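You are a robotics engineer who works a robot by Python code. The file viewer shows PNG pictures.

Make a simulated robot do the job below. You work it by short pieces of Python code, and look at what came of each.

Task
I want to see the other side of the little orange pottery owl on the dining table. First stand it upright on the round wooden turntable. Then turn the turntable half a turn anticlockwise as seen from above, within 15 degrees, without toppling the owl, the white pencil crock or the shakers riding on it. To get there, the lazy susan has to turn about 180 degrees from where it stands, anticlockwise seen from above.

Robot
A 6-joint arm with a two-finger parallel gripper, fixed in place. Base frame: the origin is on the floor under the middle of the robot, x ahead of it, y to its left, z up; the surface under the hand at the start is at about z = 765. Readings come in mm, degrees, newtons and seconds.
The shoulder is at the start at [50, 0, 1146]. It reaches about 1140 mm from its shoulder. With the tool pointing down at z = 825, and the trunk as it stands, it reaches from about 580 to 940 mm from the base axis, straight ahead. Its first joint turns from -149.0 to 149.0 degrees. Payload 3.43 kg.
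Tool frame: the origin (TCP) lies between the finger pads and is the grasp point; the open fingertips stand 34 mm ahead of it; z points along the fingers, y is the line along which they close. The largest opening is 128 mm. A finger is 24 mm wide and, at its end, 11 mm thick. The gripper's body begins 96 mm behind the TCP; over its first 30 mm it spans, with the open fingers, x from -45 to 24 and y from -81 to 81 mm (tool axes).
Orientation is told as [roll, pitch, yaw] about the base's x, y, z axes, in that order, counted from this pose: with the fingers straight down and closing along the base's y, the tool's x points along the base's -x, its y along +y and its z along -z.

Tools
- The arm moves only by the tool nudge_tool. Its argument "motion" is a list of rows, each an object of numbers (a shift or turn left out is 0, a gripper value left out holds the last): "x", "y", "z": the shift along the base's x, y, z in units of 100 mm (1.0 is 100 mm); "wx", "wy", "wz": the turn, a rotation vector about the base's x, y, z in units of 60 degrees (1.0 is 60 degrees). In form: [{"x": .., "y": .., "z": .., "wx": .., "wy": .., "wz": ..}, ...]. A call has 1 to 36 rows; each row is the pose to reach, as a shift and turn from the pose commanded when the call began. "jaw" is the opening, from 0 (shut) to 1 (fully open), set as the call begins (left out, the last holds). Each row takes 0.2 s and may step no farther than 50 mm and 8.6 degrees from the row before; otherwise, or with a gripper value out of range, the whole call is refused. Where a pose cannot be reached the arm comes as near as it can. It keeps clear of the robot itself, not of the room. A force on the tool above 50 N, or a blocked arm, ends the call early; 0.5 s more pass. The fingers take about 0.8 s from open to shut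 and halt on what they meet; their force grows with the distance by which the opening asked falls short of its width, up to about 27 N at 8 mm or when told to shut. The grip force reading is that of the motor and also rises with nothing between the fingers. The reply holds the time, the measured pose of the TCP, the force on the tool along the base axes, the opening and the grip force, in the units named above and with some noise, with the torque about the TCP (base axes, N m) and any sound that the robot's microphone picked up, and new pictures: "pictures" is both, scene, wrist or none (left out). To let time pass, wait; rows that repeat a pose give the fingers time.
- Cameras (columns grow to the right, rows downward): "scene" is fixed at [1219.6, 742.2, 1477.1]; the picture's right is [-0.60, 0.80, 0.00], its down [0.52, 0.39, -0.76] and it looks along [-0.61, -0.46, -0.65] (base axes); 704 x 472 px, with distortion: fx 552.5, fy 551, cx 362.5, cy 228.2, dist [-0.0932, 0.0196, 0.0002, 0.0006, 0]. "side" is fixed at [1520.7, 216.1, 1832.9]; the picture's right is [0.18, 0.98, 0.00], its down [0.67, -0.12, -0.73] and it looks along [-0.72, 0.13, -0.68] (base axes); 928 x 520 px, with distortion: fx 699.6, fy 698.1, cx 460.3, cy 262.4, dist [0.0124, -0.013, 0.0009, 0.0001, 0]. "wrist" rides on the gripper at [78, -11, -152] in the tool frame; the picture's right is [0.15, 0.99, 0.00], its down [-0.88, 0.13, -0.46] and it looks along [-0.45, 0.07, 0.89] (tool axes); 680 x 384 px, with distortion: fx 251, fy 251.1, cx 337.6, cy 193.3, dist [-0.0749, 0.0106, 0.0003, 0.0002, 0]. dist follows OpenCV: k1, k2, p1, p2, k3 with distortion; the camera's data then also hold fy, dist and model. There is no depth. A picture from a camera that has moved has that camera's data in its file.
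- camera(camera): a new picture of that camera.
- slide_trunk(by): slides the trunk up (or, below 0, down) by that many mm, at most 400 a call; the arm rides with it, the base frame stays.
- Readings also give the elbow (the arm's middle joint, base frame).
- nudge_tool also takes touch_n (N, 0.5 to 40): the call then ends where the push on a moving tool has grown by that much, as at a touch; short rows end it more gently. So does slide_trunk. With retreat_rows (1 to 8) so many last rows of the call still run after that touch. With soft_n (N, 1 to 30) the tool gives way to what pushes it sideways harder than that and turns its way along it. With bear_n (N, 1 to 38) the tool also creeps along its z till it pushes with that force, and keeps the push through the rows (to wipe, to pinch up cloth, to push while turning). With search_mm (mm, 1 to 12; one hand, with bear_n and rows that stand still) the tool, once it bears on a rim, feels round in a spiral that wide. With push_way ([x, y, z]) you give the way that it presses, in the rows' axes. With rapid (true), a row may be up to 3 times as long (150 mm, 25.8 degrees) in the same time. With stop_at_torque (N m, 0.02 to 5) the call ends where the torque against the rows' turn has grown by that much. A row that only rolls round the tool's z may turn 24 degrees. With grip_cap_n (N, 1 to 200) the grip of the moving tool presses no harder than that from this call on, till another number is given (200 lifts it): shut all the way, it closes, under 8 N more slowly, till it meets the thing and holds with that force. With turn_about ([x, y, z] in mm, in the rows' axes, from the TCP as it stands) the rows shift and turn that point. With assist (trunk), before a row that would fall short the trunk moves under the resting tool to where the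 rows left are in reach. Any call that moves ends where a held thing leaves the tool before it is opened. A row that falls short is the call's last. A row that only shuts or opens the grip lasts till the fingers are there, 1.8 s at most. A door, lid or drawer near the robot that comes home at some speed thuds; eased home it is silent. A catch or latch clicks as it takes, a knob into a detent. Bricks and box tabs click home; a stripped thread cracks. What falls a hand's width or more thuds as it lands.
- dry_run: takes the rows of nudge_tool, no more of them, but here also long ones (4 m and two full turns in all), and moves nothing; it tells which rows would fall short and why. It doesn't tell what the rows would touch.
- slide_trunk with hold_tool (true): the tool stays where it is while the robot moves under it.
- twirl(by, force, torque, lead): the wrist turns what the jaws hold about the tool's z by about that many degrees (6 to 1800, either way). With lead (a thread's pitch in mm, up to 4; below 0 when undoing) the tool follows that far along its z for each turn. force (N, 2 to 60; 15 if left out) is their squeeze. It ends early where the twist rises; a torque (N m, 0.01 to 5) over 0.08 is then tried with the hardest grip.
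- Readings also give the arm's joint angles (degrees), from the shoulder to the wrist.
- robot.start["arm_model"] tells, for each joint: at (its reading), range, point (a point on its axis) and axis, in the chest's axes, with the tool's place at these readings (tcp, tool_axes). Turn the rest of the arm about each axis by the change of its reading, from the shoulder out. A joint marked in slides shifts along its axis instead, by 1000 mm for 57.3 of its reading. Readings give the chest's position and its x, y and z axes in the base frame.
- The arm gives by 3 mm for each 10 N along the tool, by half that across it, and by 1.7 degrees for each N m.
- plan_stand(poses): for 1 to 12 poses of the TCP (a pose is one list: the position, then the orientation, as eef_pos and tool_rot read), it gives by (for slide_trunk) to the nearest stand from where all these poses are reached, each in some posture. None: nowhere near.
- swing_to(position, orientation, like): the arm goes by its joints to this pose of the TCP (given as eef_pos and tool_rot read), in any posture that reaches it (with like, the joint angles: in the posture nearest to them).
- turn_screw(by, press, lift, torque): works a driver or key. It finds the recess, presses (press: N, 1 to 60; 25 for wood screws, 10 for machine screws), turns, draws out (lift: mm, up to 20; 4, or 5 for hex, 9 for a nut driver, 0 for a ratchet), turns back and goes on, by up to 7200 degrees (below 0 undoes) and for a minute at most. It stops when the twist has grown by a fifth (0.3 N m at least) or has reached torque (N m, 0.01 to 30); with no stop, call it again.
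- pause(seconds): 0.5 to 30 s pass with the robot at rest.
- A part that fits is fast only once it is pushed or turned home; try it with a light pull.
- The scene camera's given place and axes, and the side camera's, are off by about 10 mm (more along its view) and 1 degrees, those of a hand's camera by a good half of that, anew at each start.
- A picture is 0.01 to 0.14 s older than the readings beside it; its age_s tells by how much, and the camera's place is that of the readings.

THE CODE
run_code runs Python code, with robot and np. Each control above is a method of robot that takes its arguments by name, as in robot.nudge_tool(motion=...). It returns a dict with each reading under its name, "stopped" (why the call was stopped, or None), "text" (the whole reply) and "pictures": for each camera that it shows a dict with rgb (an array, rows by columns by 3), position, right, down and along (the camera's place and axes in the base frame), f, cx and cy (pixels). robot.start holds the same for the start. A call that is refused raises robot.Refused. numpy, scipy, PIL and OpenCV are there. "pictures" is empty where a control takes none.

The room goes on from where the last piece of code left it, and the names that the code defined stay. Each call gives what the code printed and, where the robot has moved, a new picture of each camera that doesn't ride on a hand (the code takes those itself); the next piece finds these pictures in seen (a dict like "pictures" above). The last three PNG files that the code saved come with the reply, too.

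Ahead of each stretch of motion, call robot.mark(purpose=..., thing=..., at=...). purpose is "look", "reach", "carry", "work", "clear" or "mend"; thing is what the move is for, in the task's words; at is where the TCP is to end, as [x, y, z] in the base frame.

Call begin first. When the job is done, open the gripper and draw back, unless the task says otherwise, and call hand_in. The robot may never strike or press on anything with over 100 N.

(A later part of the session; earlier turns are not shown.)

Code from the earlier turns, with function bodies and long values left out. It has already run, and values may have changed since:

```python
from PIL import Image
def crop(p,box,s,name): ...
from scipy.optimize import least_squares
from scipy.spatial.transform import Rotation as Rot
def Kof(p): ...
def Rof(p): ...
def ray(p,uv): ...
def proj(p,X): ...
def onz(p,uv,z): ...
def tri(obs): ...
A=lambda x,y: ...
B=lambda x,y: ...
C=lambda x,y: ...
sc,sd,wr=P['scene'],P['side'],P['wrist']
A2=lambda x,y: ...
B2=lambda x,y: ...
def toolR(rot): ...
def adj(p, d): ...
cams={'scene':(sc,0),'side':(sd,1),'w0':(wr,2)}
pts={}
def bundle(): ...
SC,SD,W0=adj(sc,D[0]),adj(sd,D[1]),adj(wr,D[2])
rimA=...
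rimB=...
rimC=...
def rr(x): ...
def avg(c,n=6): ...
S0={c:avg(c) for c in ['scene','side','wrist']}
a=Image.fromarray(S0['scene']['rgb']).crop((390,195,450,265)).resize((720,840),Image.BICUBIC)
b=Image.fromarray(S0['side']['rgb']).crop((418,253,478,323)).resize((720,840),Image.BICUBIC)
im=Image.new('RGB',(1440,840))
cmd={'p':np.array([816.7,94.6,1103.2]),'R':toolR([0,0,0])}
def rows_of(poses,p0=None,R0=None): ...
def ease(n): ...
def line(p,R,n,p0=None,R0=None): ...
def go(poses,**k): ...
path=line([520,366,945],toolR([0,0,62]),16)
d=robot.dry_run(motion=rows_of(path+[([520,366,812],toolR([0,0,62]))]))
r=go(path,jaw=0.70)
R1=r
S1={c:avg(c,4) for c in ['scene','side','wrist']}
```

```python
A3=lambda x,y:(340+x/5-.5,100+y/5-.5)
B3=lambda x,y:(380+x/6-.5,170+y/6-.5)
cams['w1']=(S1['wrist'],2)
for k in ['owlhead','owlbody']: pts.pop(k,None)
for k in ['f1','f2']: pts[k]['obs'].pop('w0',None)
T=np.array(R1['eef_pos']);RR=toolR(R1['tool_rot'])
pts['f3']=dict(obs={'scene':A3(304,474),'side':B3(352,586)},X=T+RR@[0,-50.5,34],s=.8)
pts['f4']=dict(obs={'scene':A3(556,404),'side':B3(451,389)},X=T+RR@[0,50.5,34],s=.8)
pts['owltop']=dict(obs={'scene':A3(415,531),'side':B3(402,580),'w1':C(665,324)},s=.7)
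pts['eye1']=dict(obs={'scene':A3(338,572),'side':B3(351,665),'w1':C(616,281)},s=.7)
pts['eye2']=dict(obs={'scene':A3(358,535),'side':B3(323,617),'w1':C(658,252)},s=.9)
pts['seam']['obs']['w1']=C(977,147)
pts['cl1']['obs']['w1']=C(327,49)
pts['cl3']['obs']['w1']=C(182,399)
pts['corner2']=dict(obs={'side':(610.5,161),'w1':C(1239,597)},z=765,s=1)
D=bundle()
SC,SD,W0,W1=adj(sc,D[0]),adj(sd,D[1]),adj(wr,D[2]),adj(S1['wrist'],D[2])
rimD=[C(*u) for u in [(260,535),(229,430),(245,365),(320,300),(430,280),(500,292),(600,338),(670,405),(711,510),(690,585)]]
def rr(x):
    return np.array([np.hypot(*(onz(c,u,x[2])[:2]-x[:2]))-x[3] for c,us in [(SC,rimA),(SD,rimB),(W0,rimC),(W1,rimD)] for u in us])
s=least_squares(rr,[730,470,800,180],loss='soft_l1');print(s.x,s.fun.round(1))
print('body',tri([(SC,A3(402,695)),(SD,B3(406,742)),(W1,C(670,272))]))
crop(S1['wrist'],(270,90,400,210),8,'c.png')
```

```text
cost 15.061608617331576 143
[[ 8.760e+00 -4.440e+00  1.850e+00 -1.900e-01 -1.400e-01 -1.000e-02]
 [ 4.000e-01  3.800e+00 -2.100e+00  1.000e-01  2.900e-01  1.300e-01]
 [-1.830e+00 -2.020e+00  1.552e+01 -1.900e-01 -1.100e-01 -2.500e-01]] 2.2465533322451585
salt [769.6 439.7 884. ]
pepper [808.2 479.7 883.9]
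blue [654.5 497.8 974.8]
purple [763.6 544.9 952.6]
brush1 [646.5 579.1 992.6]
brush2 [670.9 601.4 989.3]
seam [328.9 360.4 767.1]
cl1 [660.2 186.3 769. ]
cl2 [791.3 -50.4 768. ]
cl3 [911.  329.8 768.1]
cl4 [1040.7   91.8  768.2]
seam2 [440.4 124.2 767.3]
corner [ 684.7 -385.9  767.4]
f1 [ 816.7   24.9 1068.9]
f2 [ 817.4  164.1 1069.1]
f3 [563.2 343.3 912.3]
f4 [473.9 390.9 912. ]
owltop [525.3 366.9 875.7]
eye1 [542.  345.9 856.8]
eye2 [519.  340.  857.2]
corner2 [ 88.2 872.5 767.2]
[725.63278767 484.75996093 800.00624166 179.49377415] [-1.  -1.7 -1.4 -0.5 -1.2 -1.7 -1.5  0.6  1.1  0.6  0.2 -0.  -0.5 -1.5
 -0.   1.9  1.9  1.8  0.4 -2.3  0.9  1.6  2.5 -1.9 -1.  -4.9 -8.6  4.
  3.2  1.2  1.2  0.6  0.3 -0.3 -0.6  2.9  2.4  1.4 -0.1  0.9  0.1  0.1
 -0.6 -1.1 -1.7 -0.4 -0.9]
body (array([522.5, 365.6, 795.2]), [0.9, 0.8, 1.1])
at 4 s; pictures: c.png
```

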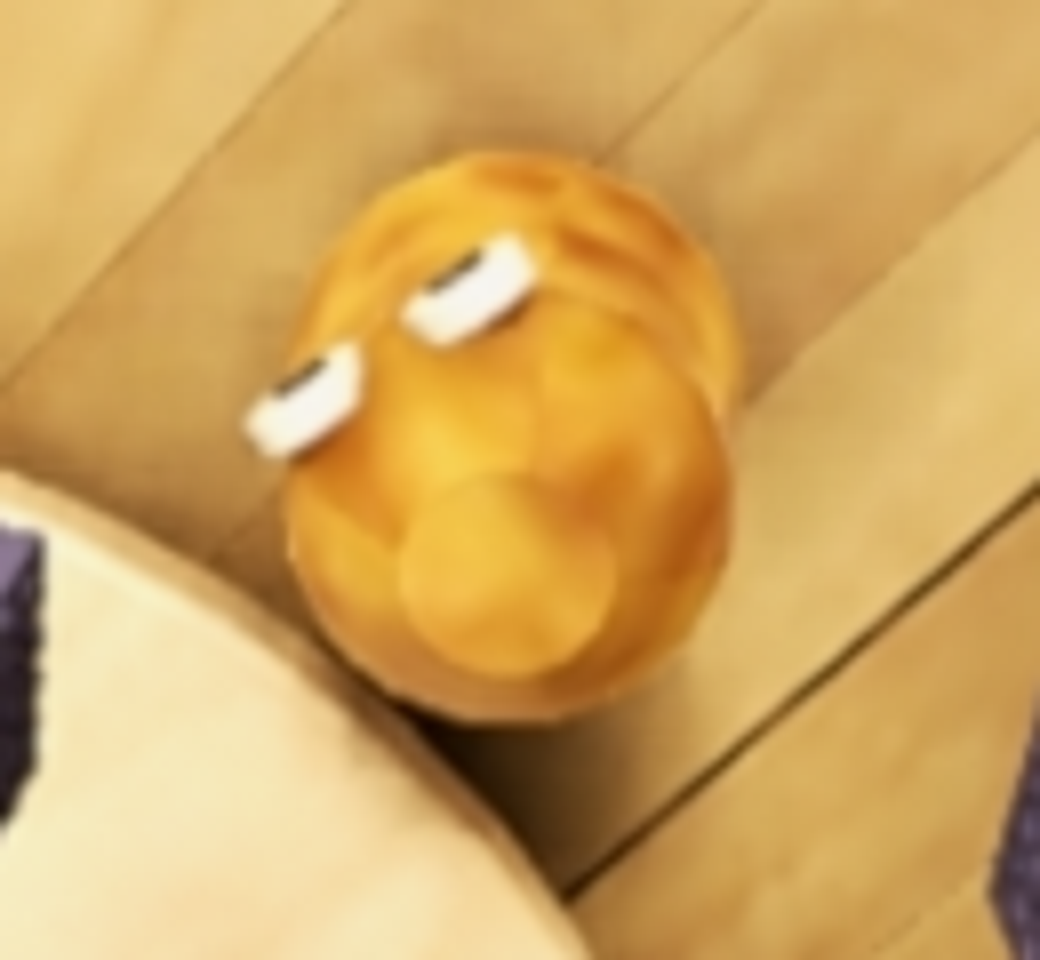

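```python
robot.mark(purpose='reach',thing='orange pottery owl',at=[524.5,366,813])
Rg=toolR([0,0,72])
p0=cmd['p'].copy()
path=[]
for i,sv in enumerate(ease(10)):
    u=min(1,sv*2.2)
    path.append((np.array([p0[0]+(524.5-p0[0])*u,p0[1]+(366-p0[1])*u,p0[2]+(813-p0[2])*sv]),toolR([0,0,62+10*u])))
r=go(path,pictures='wrist')
crop(r['pictures']['wrist'],(170,60,510,340),3,'c.png')
```

```text
clock: 6.1
eef_pos: [523.0, 365.1, 814.0]
tool_rot: [-0.1, 0.0, 71.8]
contact_force: [0.3, 0.5, 1.0]
moment: [0.02, 0.02, -0.01]
grip_width: 89.9
finger_force: 0.2
joint angles: [-37.8, 81.9, 0.0, 4.8, -0.1, -81.9, -34.0]
elbow: [445.9, 307.1, 1075.4]
joints allow a turn about the tool's z of: [200.0, -130.0]
trunk travel left (down, up): [-621.0, 89.0]
chest position: [0.3, 0.8, 1145.5]
chest axes: [[1.0, -0.0002, 0.0001], [0.0002, 1.0, 0.0], [-0.0001, 0.0, 1.0]]
at 6 s; pictures: scene, side, c.png
```

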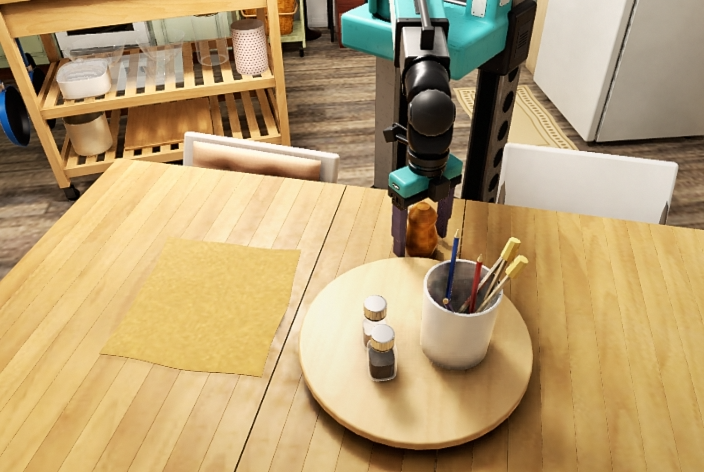

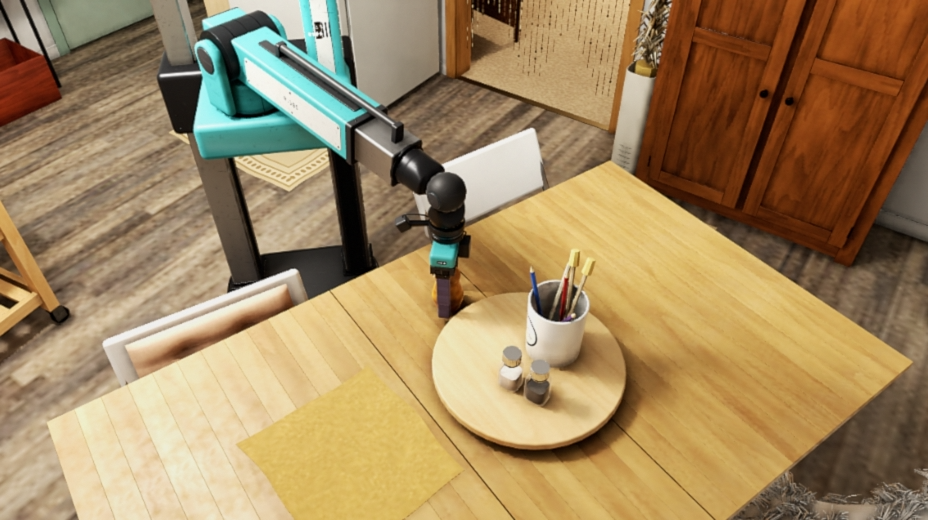

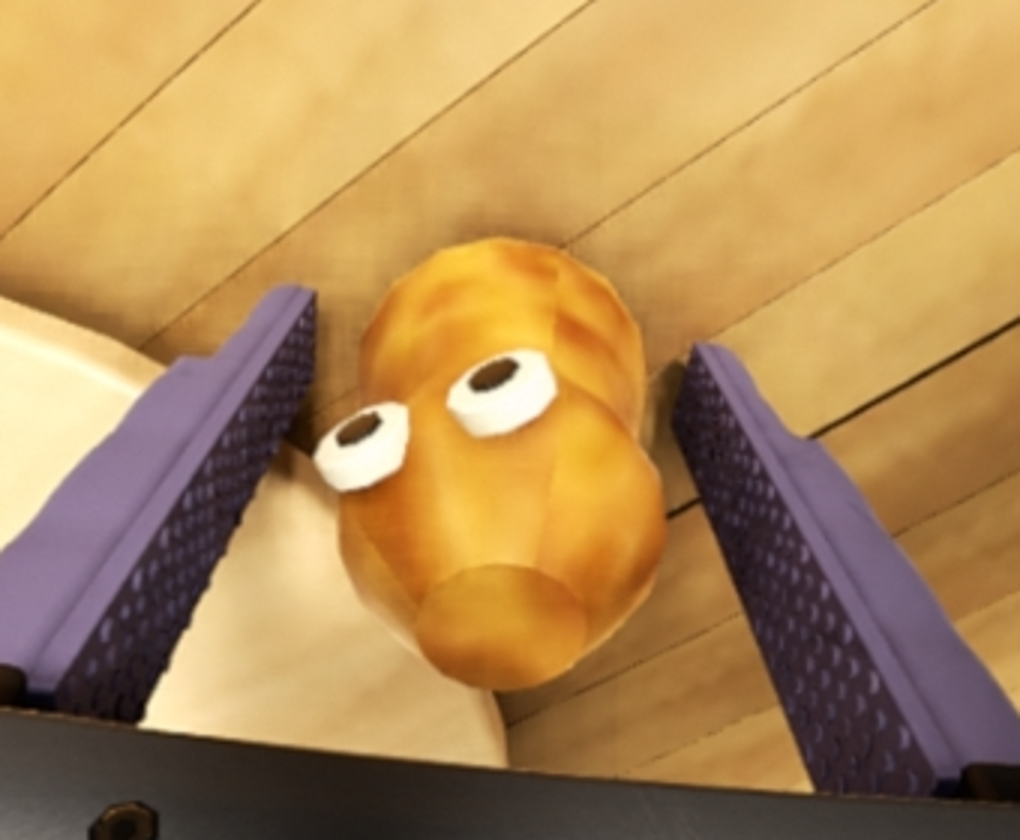

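```python
r=go([(cmd['p'],cmd['R'])],jaw=0,grip_cap_n=18,pictures='wrist')
G0=r['pictures']['wrist']
crop(G0,(170,60,510,340),3,'c.png')
```

```text
clock: 7.6
eef_pos: [522.8, 365.1, 813.6]
tool_rot: [-0.2, 0.0, 71.8]
contact_force: [-0.1, 0.3, 0.2]
mean force: [0.01, -0.09, -0.03]
moment: [-0.04, 0.0, 0.04]
grip_width: 65.7
finger_force: 15.6
joint angles: [-37.8, 81.8, 0.0, 4.8, -0.1, -81.9, -34.0]
elbow: [444.6, 307.8, 1073.9]
joints allow a turn about the tool's z of: [200.0, -130.0]
trunk travel left (down, up): [-621.0, 89.0]
chest position: [0.3, 0.8, 1145.5]
chest axes: [[1.0, -0.0002, 0.0001], [0.0002, 1.0, 0.0], [-0.0001, 0.0, 1.0]]
at 8 s; pictures: scene, side, c.png
```

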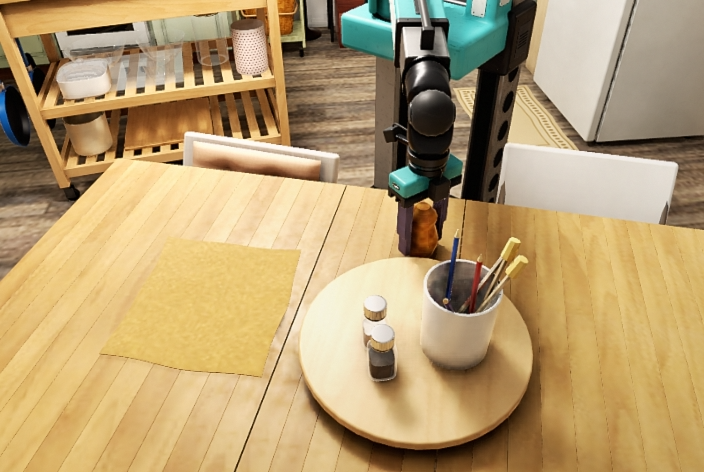

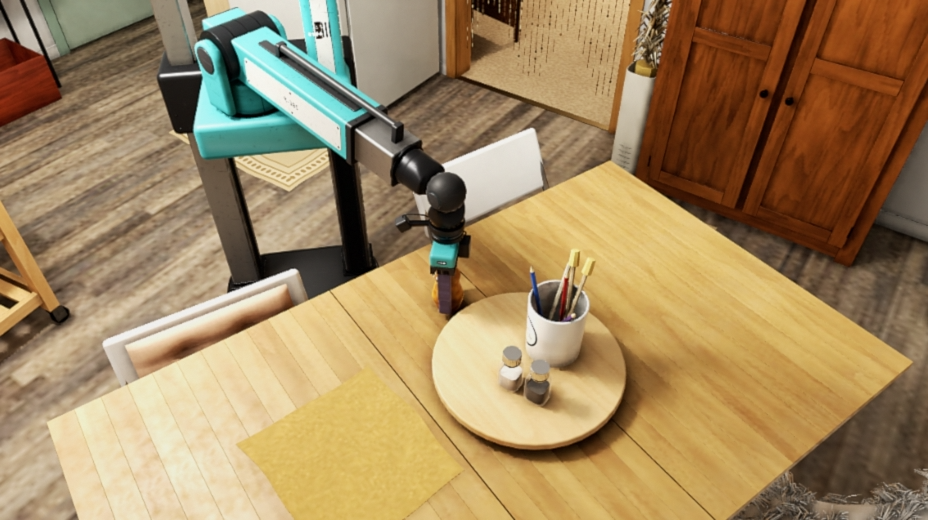

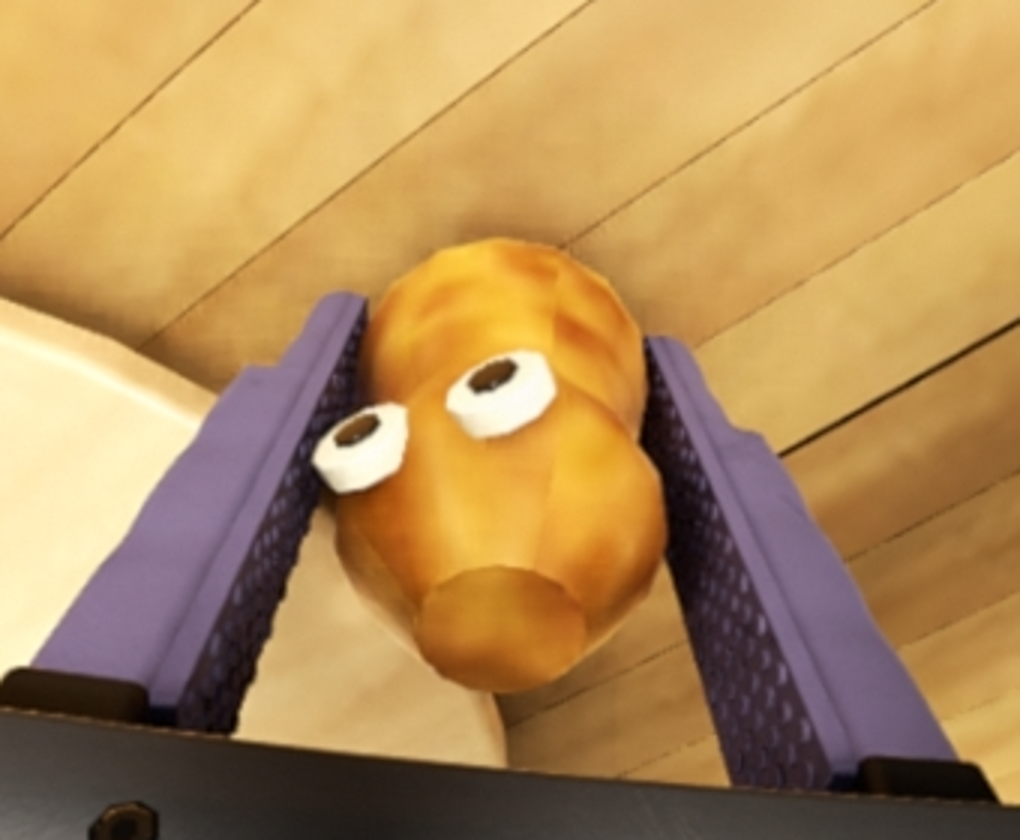

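```python
robot.mark(purpose='carry',thing='orange pottery owl',at=[665,398,846])
def bez(cp,s):
    cp=[np.array(c,float) for c in cp]
    while len(cp)>1: cp=[a*(1-s)+b*s for a,b in zip(cp,cp[1:])]
    return cp[0]
cp=[cmd['p'],[524.5,366,880],[535,368,905],[665,398,895],[665,398,857]]
path=[(bez(cp,s),Rg) for s in ease(16)]
print(np.array([p for p,_ in path]).round(0))
r=go(path,pictures='wrist')
crop(r['pictures']['wrist'],(170,60,510,340),3,'c.png')
R2=r;S2={c:avg(c,4) for c in ['wrist']}
crop(S2['wrist'],(0,0,680,384),2,'b.png')
```

```text
[[525. 366. 816.]
 [525. 366. 824.]
 [525. 366. 836.]
 [527. 367. 849.]
 [532. 368. 862.]
 [541. 370. 873.]
 [554. 373. 882.]
 [572. 377. 888.]
 [593. 382. 889.]
 [615. 386. 887.]
 [634. 391. 883.]
 [650. 394. 877.]
 [659. 397. 870.]
 [664. 398. 863.]
 [665. 398. 859.]
 [665. 398. 857.]]
clock: 11.2
eef_pos: [664.7, 396.8, 858.7]
tool_rot: [-0.2, 0.0, 71.8]
contact_force: [0.0, 1.3, -3.7]
moment: [0.0, 0.02, -0.05]
grip_width: 65.7
finger_force: 15.9
joint angles: [-32.9, 86.7, 0.0, 12.2, -0.1, -86.8, -38.9]
elbow: [580.7, 339.7, 1110.8]
joints allow a turn about the tool's z of: [210.0, -130.0]
trunk travel left (down, up): [-621.0, 89.0]
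chest position: [0.5, 0.9, 1145.5]
chest axes: [[1.0, -0.0001, -0.0001], [0.0001, 1.0, -0.0001], [0.0001, 0.0001, 1.0]]
at 11 s; pictures: scene, side, c.png, b.png
```

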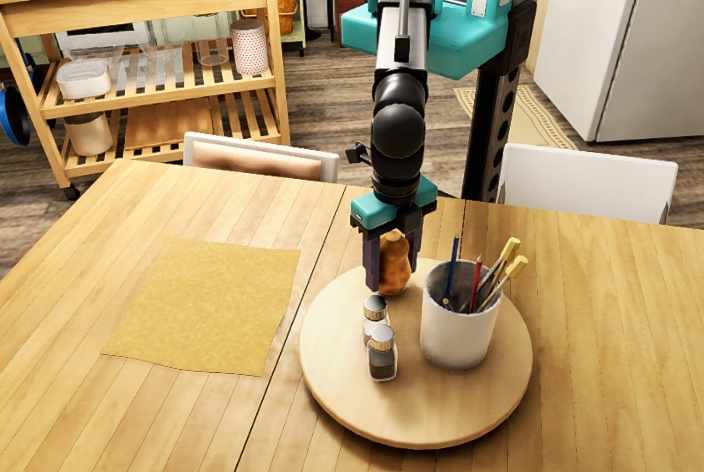

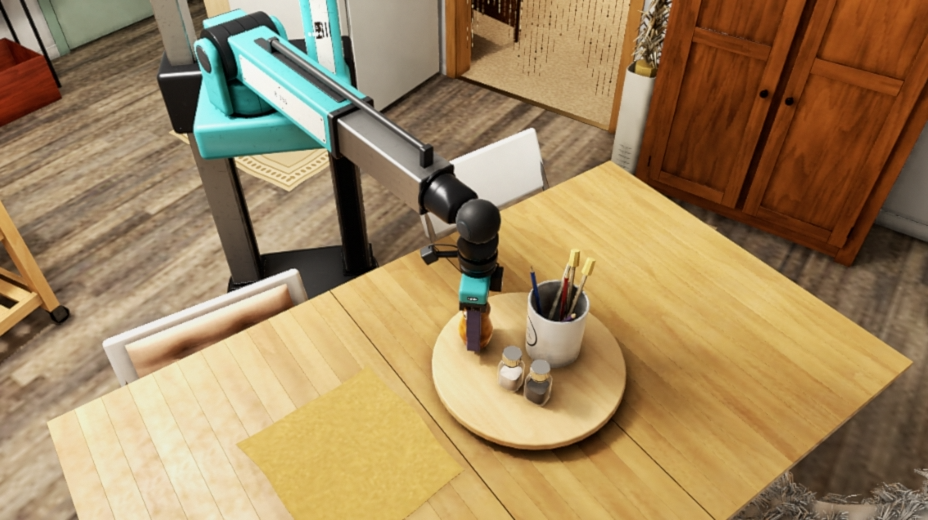

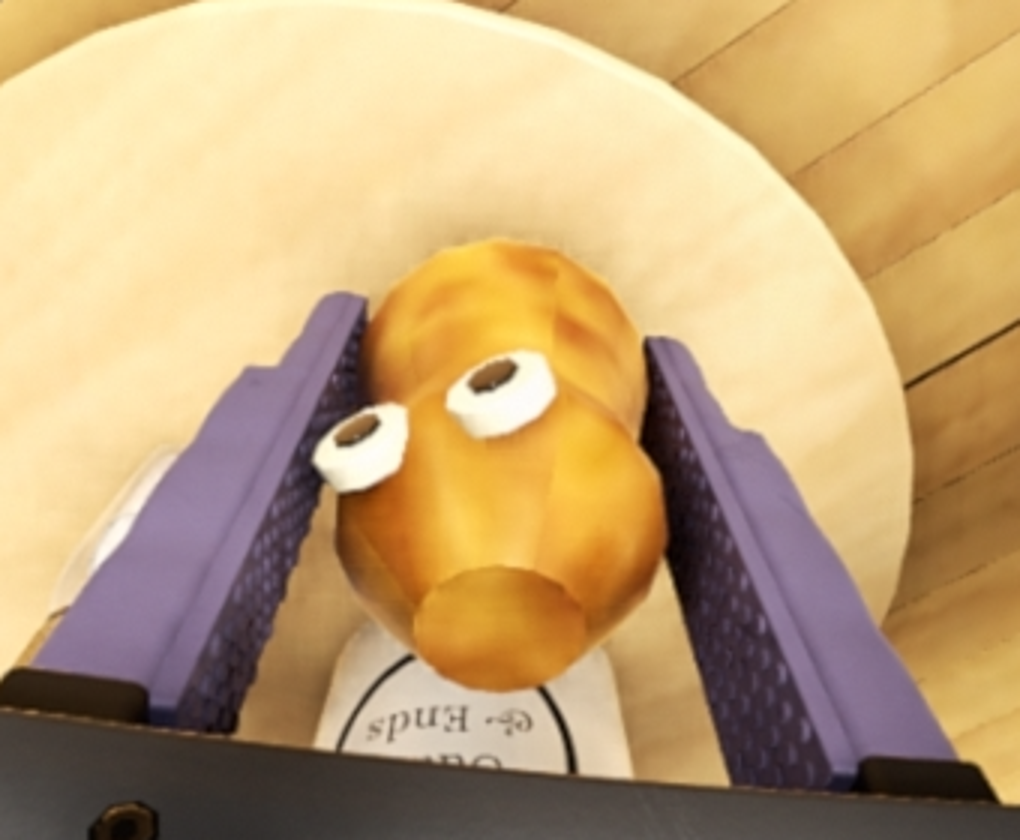

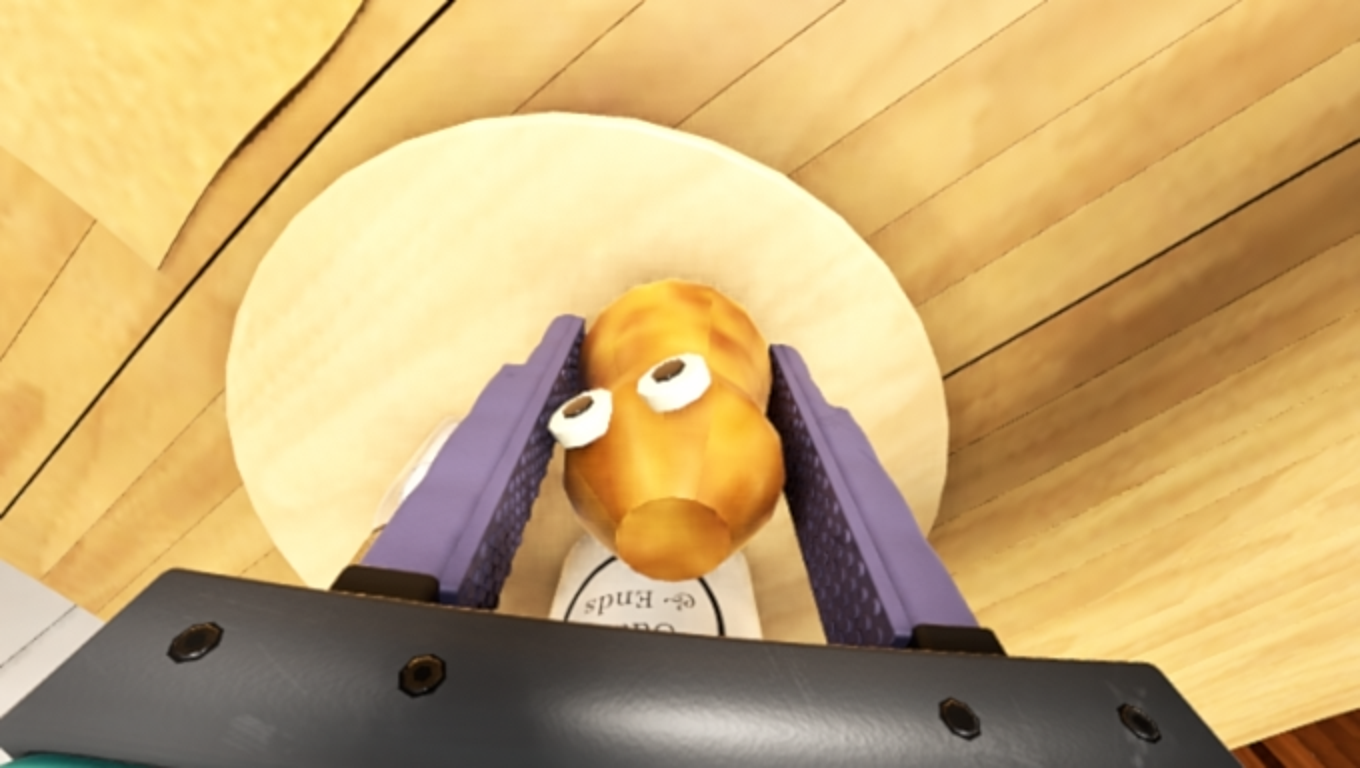

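```python
p0=cmd['p'].copy()
r=go([(p0-[0,0,1.3*(i+1)],Rg) for i in range(16)],touch_n=3,pictures='wrist')
print(r['stopped'])
crop(r['pictures']['wrist'],(170,60,510,340),3,'c.png')
```

```text
clock: 13.8
eef_pos: [665.6, 398.6, 848.1]
tool_rot: [-0.2, 0.0, 71.8]
contact_force: [0.6, -0.1, -1.6]
moment: [0.02, 0.03, 0.02]
grip_width: 65.7
finger_force: 16.0
joint angles: [-33.0, 86.0, 0.0, 12.3, -0.1, -86.0, -38.8]
elbow: [582.1, 344.0, 1102.6]
joints allow a turn about the tool's z of: [210.0, -130.0]
trunk travel left (down, up): [-621.0, 89.0]
chest position: [0.4, 0.9, 1145.5]
chest axes: [[1.0, -0.0001, 0.0], [0.0001, 1.0, -0.0001], [0.0, 0.0001, 1.0]]
stopped in row 11: the force on the tool changed by as much as was asked; the commanded pose now lies on the row's line, as far along as the tool got
stopped in row 11: the force on the tool changed by as much as was asked; the commanded pose now lies on the row's line, as far along as the tool got
at 14 s; pictures: scene, side, c.png
```

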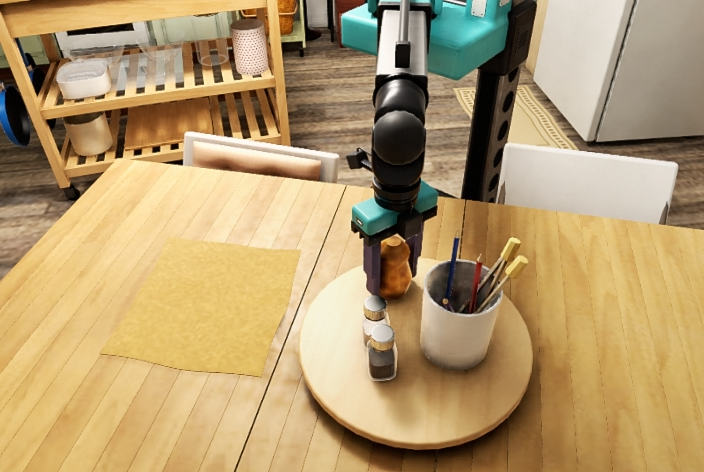

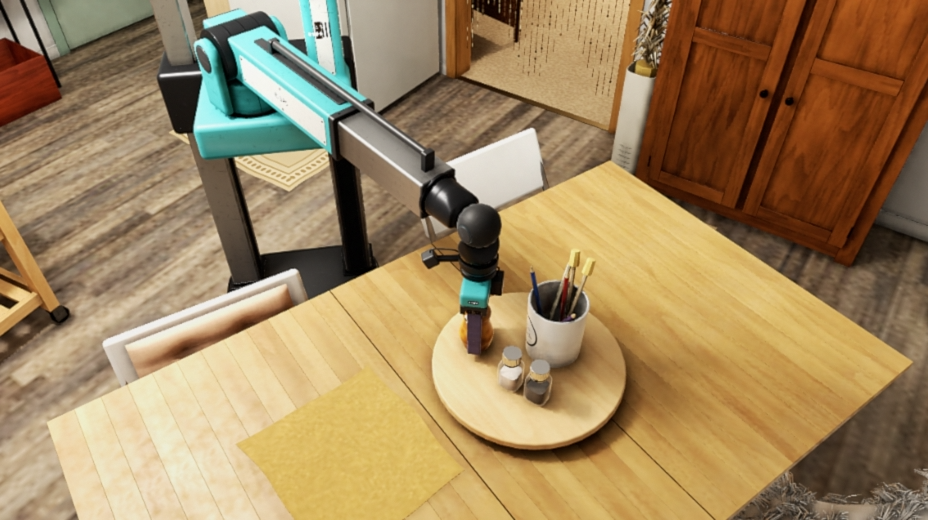

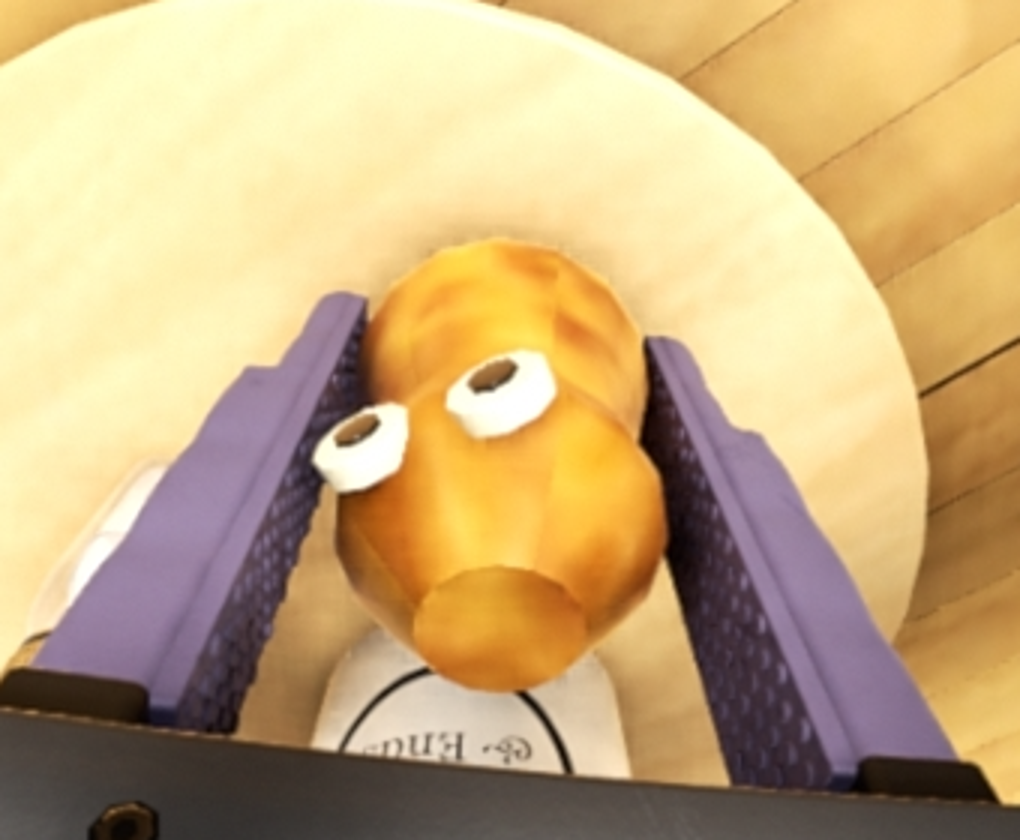

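```python
cmd['p']=np.array([665,398,847.6]);cmd['R']=Rg
W2=adj(S2['wrist'],D[2])
rimE=[C(*u) for u in [(290,565),(240,472),(226,380),(252,278),(330,186),(470,120),(640,124),(780,174),(880,257),(930,345),(948,440),(936,515)]]
def rr(x):
    return np.array([np.hypot(*(onz(c,u,x[2])[:2]-x[:2]))-x[3] for c,us in [(SC,rimA),(SD,rimB),(W0,rimC),(W1,rimD),(W2,rimE)] for u in us])
s=least_squares(rr,[730,470,800,180],loss='soft_l1');print(s.x,s.fun[-12:].round(1))
CEN=s.x[:2].copy();ZT=800.5
def Rpol(th,lean):
    l=np.radians(lean);z=np.array([-np.sin(l),0,-np.cos(l)]);x=np.array([np.cos(l),0,-np.sin(l)])
    return Rot.from_euler('z',th,degrees=True).as_matrix()@np.c_[x,np.cross(z,x),z]
def pol(r,th,z): return np.array([CEN[0]+r*np.cos(np.radians(th)),CEN[1]+r*np.sin(np.radians(th)),z])
def topol(p): d=np.array(p[:2])-CEN; return np.hypot(*d),np.degrees(np.arctan2(d[1],d[0]))%360
def tippose(r,th,z,lean=22):
    R=Rpol(th,lean);return pol(r,th,z)-R@[12,0,34],R
boxes=[([-12,-60,-96],[12,60,34]),([-45,-81,-150],[24,81,-96]),([-45,-45,-290],[45,45,-140]),([40,-35,-180],[105,20,-130])]
obst=[]
for k,rad in [('blue',4),('purple',4),('brush1',10),('brush2',10)]:
    for t in np.linspace(0,1,12): obst.append((k,pts[k]['est']*t+np.array([700,540,830])*(1-t),rad))
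for a in range(0,360,20): obst.append(('crock',np.array([700+55*np.cos(np.radians(a)),540+55*np.sin(np.radians(a)),921]),3))
obst+=[('owl',np.array([666,399,884.]),28),('owl',np.array([666,399,833.]),33)]
def clear(p,R):
    best=(1e9,'')
    for k,X,rad in obst:
        q=R.T@(X-p)
        for lo,hi in boxes:
            d=np.linalg.norm(np.maximum(0,np.maximum(np.array(lo)-q,q-np.array(hi))))-rad
            best=min(best,(round(d),k))
    return best
TH0=128
up=np.array([665-0.309*45,398-0.951*45,962])
pathA=[(bez([cmd['p'],cmd['p']+[0,0,70],up],s),Rg) for s in ease(8)]
pe,Re=tippose(162,TH0,ZT+9)
ra,ta=topol(up);rb,tb=topol(pe)
pathB=[]
for sv in ease(24):
    u=1-(1-sv)**1.25
    pathB.append((pol(ra+(rb-ra)*u+22*np.sin(np.pi*u),ta+(tb-ta)*u,up[2]+(pe[2]-up[2])*sv**2.2),Rpol(252+(TH0-252)*u,22*(1-(1-u)**1.6))))
print([clear(*q) for q in pathB])
print(max(np.degrees(Rot.from_matrix(a[1]@b[1].T).magnitude()) for a,b in zip(pathB,pathB[1:])))
stroke=[tippose(162,TH0+a,ZT) for a in range(0,196,15)]
print(robot.dry_run(motion=rows_of([pathA[-1]]+pathB[3::4]+stroke))['text'])
```

```text
[726.39039436 484.80787819 800.45580651 179.2516992 ] [ 2.   1.3  1.2  0.8 -0.2 -0.1 -2.2 -1.7 -1.5 -2.2 -2.  -1.6]
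[(28, 'owl'), (28, 'owl'), (28, 'owl'), (29, 'owl'), (31, 'owl'), (33, 'owl'), (36, 'owl'), (41, 'owl'), (48, 'owl'), (58, 'owl'), (69, 'owl'), (74, 'crock'), (68, 'crock'), (61, 'brush1'), (50, 'brush1'), (41, 'brush1'), (34, 'brush1'), (31, 'brush1'), (31, 'brush1'), (31, 'brush2'), (32, 'brush2'), (33, 'brush2'), (33, 'brush2'), (34, 'brush2')]
8.515277392543778
would fall short: row 21 (row 21: joint 3 at its end (1 is at the shoulder); short by 33.0 mm and 12.0 degrees; no clear posture reaches the last pose from here; it does with the tool turned by [3.0, -29.0, -8.0] degrees about the base axes; with assist the robot looks for a place from which the rows are in reach)
at 14 s; pictures: scene, side
```

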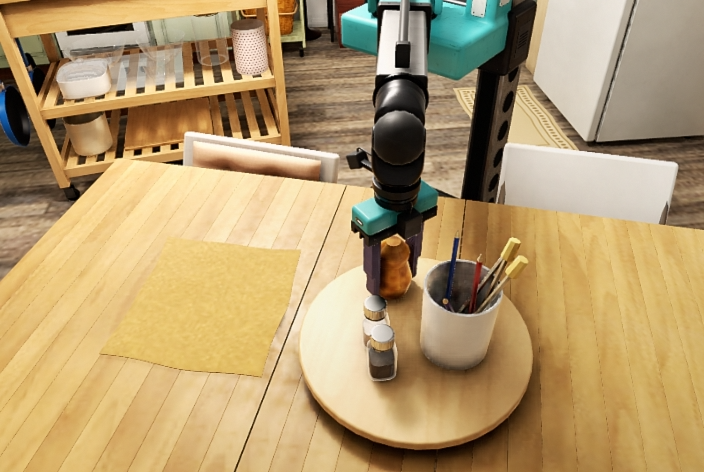

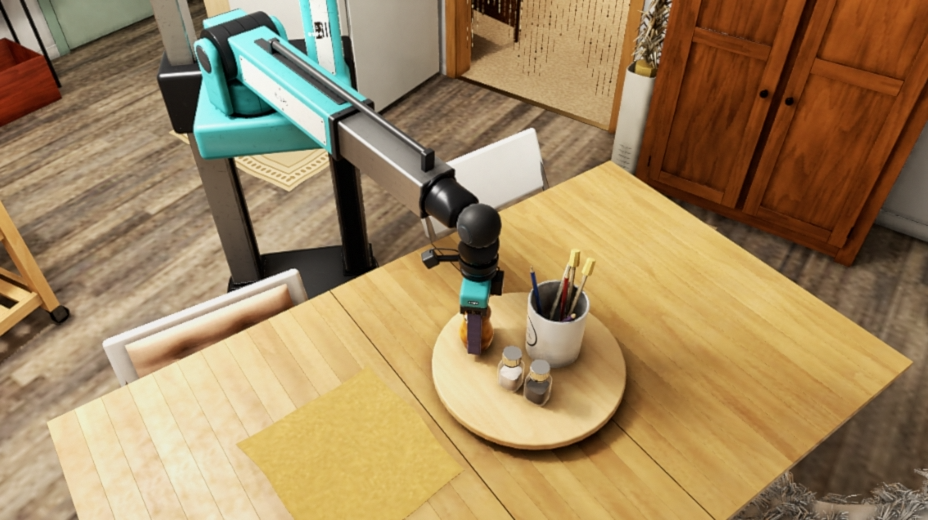

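```python
robot.mark(purpose='clear',thing='orange pottery owl',at=[round(float(v)) for v in up])
r=go([(cmd['p'].copy(),Rg)]*4+pathA,jaw=0.70,pictures='wrist')
crop(r['pictures']['wrist'],(0,0,680,384),2,'c.png')
```

```text
clock: 17.1
eef_pos: [651.6, 355.9, 962.0]
tool_rot: [-0.2, 0.0, 71.7]
contact_force: [-0.7, -0.6, 0.1]
moment: [-0.02, 0.02, 0.01]
grip_width: 89.9
finger_force: 0.0
joint angles: [-30.6, 95.1, 0.0, 10.4, -0.1, -95.1, -41.1]
elbow: [566.6, 304.7, 1198.5]
joints allow a turn about the tool's z of: [210.0, -130.0]
trunk travel left (down, up): [-621.0, 89.0]
chest position: [0.3, 0.8, 1145.5]
chest axes: [[1.0, -0.0001, 0.0], [0.0001, 1.0, 0.0], [0.0, 0.0, 1.0]]
at 17 s; pictures: scene, side, c.png
```

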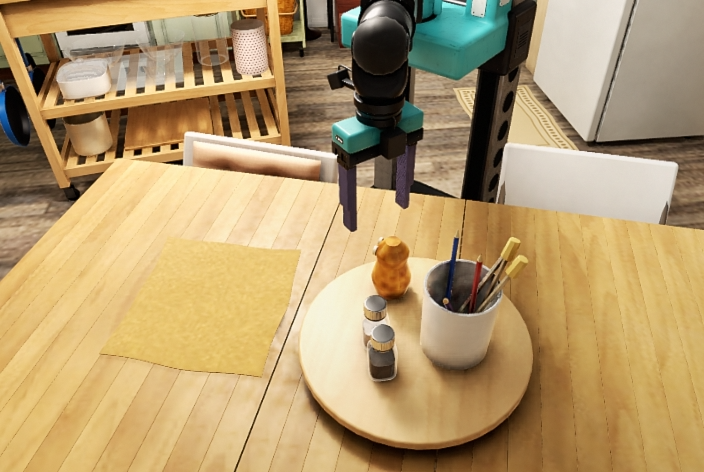

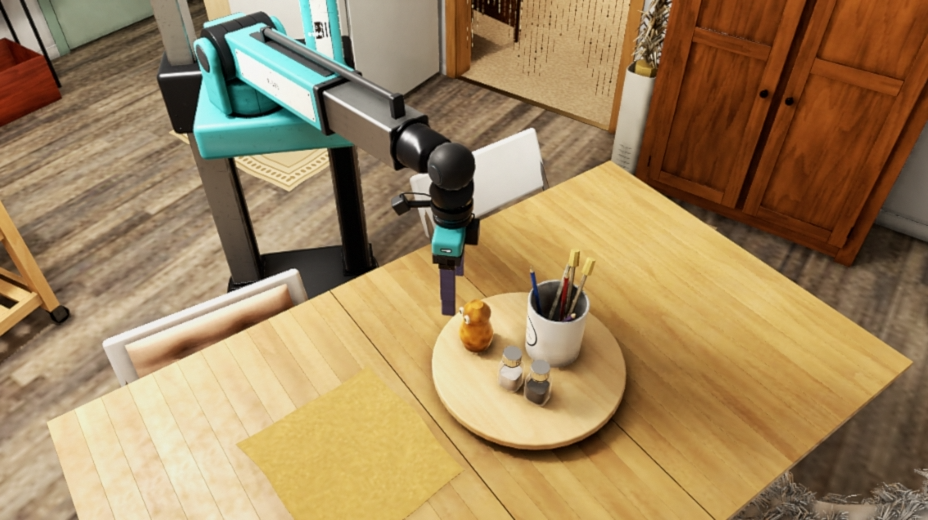

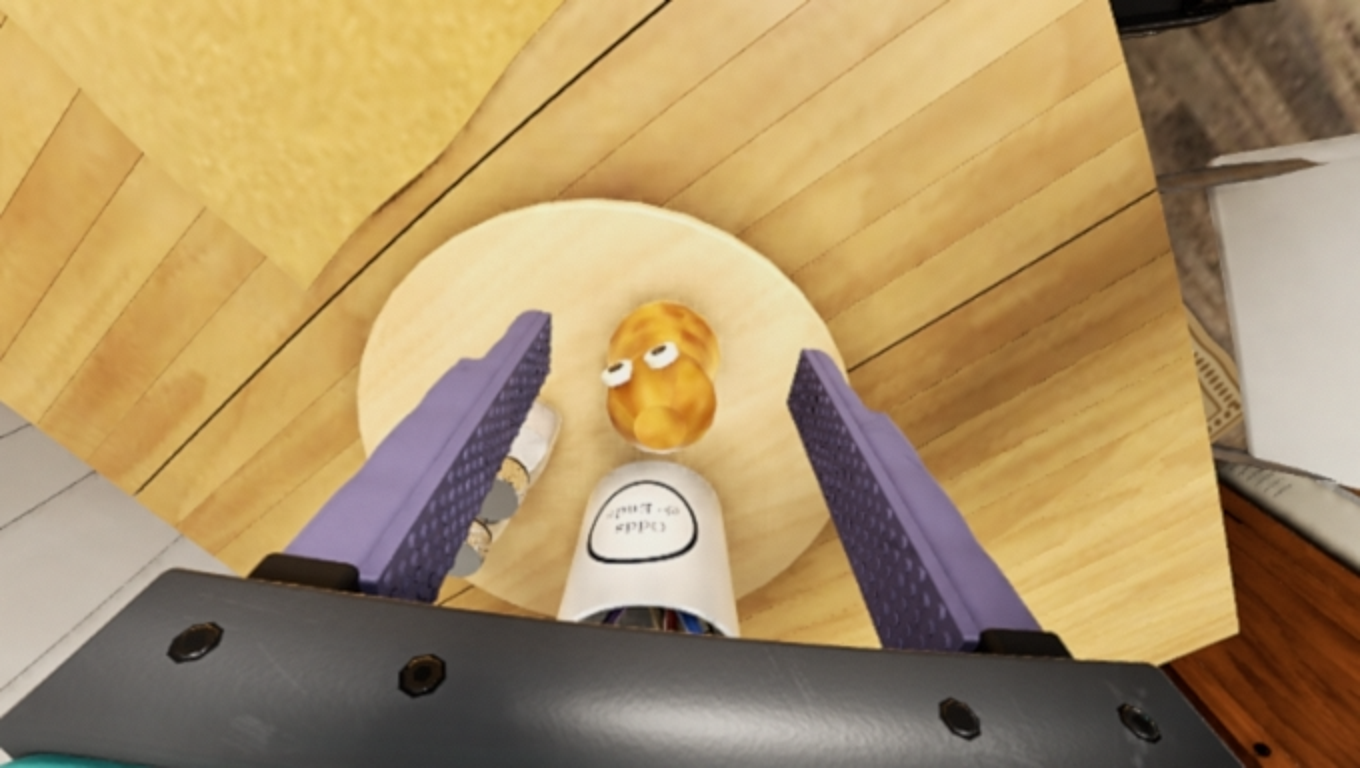

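```python
S3={c:avg(c,4) for c in ['scene','side','wrist']}
TH0=126
pe,Re=tippose(162,TH0,ZT+8)
ra,ta=topol(up);rb,tb=topol(pe)
pathB=[]
for sv in ease(26):
    u=1-(1-sv)**1.25
    pathB.append((pol(ra+(rb-ra)*u+30*np.sin(np.pi*u),ta+(tb-ta)*u,up[2]+(pe[2]-up[2])*sv**2.0),Rpol(252+(TH0-252)*u,22*(1-(1-u)**1.6))))
print(min(clear(*q) for q in pathB[8:]))
robot.mark(purpose='reach',thing='round wooden turntable',at=[round(float(v)) for v in pe-[0,0,8]])
r=go(pathB,jaw=0,pictures='wrist')
crop(r['pictures']['wrist'],(0,0,680,384),2,'c.png')
```

```text
(32, 'brush2')
clock: 22.7
eef_pos: [630.6, 616.1, 844.6]
tool_rot: [-0.2, -21.9, -53.7]
contact_force: [0.1, 1.0, 0.8]
moment: [0.02, 0.01, -0.01]
grip_width: 0.0
finger_force: 8.2
joint angles: [-52.7, 85.2, 0.0, 20.2, -20.9, -91.7, 107.0]
elbow: [518.3, 611.9, 1080.9]
joints allow a turn about the tool's z of: [60.0, -280.0]
trunk travel left (down, up): [-621.0, 89.0]
chest position: [0.3, 0.9, 1145.5]
chest axes: [[1.0, 0.0, 0.0001], [0.0, 1.0, -0.0001], [-0.0001, 0.0001, 1.0]]
at 23 s; pictures: scene, side, c.png
```

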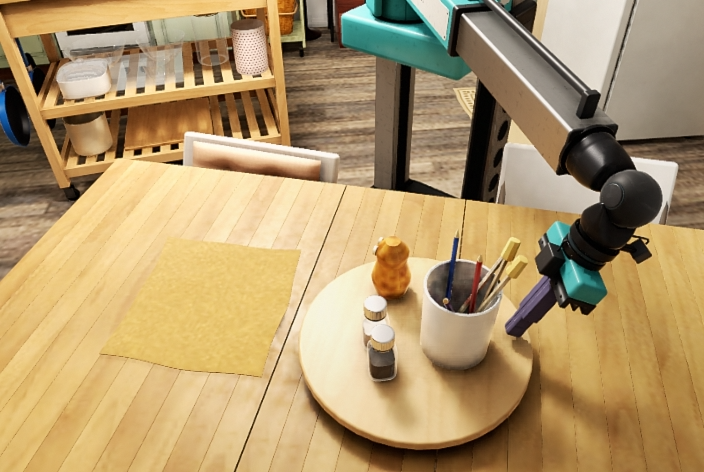

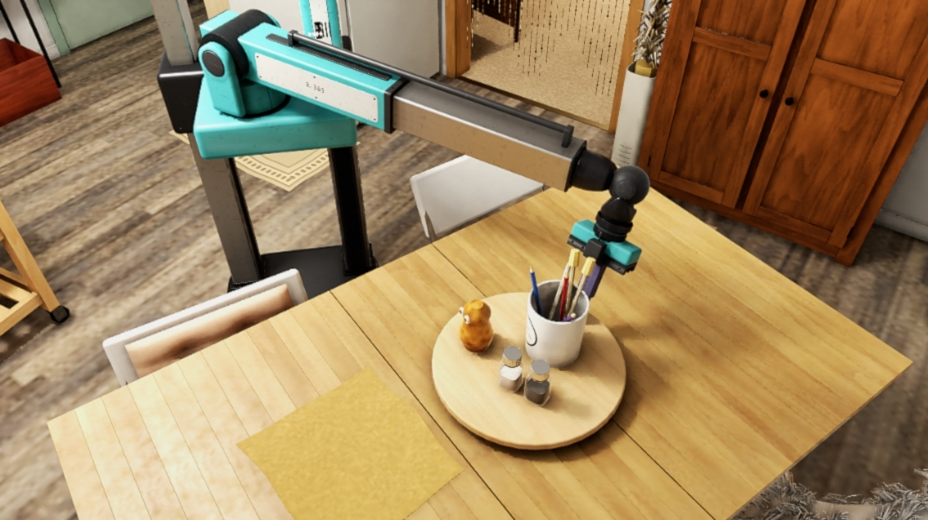

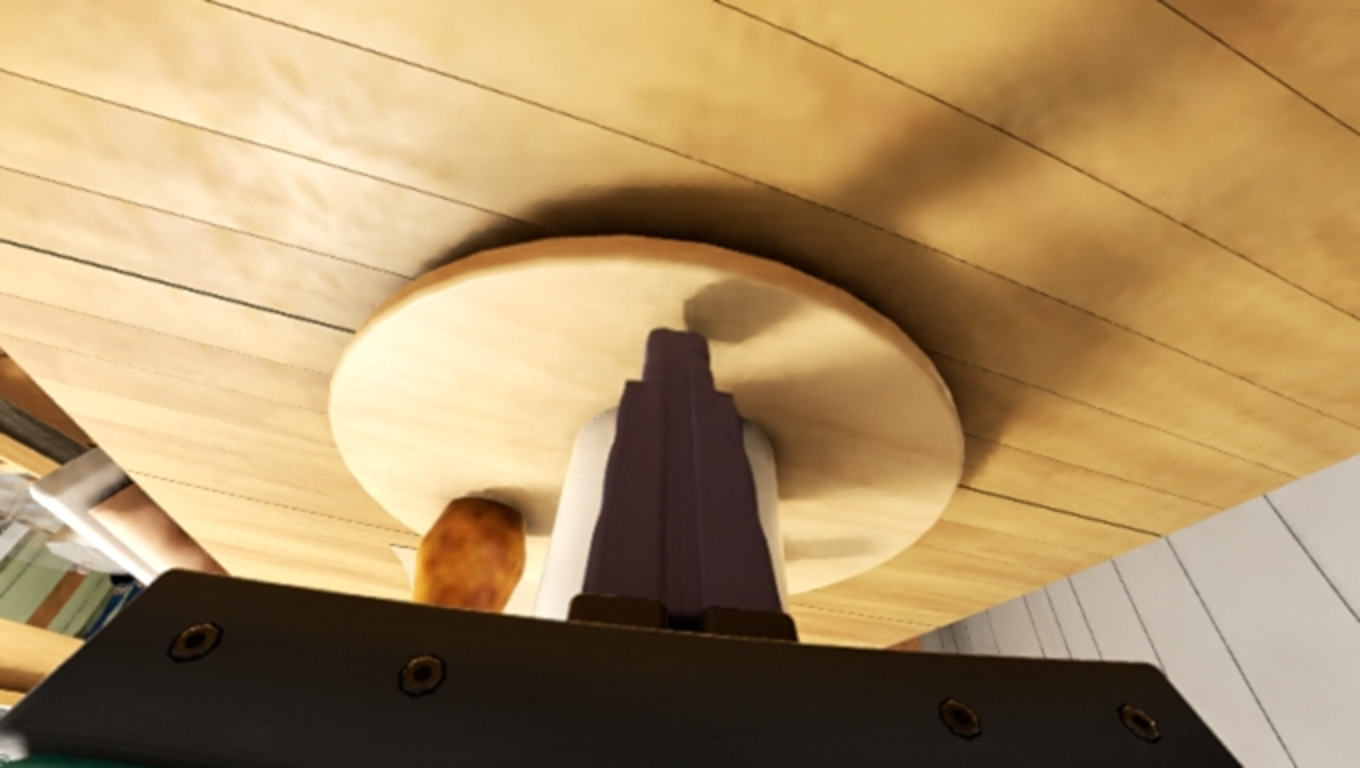

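```python
p0=cmd['p'].copy()
r=go([(p0-[0,0,1.3*(i+1)],Re) for i in range(13)],touch_n=3,pictures='wrist')
if r['stopped']: cmd['p']=np.array([p0[0],p0[1],r['eef_pos'][2]]);cmd['R']=Re
print(np.array(r['eef_pos'])+toolR(r['tool_rot'])@[12,0,34])
T0=r['pictures']['wrist']
crop(T0,(0,0,680,384),2,'c.png')
```

```text
clock: 25.3
eef_pos: [629.5, 616.9, 836.3]
tool_rot: [-0.2, -21.8, -53.7]
contact_force: [-1.2, 0.3, 1.8]
moment: [0.16, 0.12, -0.02]
grip_width: 0.0
finger_force: 8.3
joint angles: [-52.8, 84.6, 0.0, 20.2, -20.8, -91.2, 107.2]
elbow: [512.8, 614.9, 1074.2]
joints allow a turn about the tool's z of: [60.0, -280.0]
trunk travel left (down, up): [-621.0, 89.0]
chest position: [0.1, 0.8, 1145.5]
chest axes: [[1.0, 0.0, 0.0002], [0.0, 1.0, 0.0], [-0.0002, 0.0, 1.0]]
stopped in row 11: the force on the tool changed by as much as was asked; the commanded pose now lies on the row's line, as far along as the tool got
[630.28325321 615.63325783 800.27526019]
at 25 s; pictures: scene, side, c.png
```

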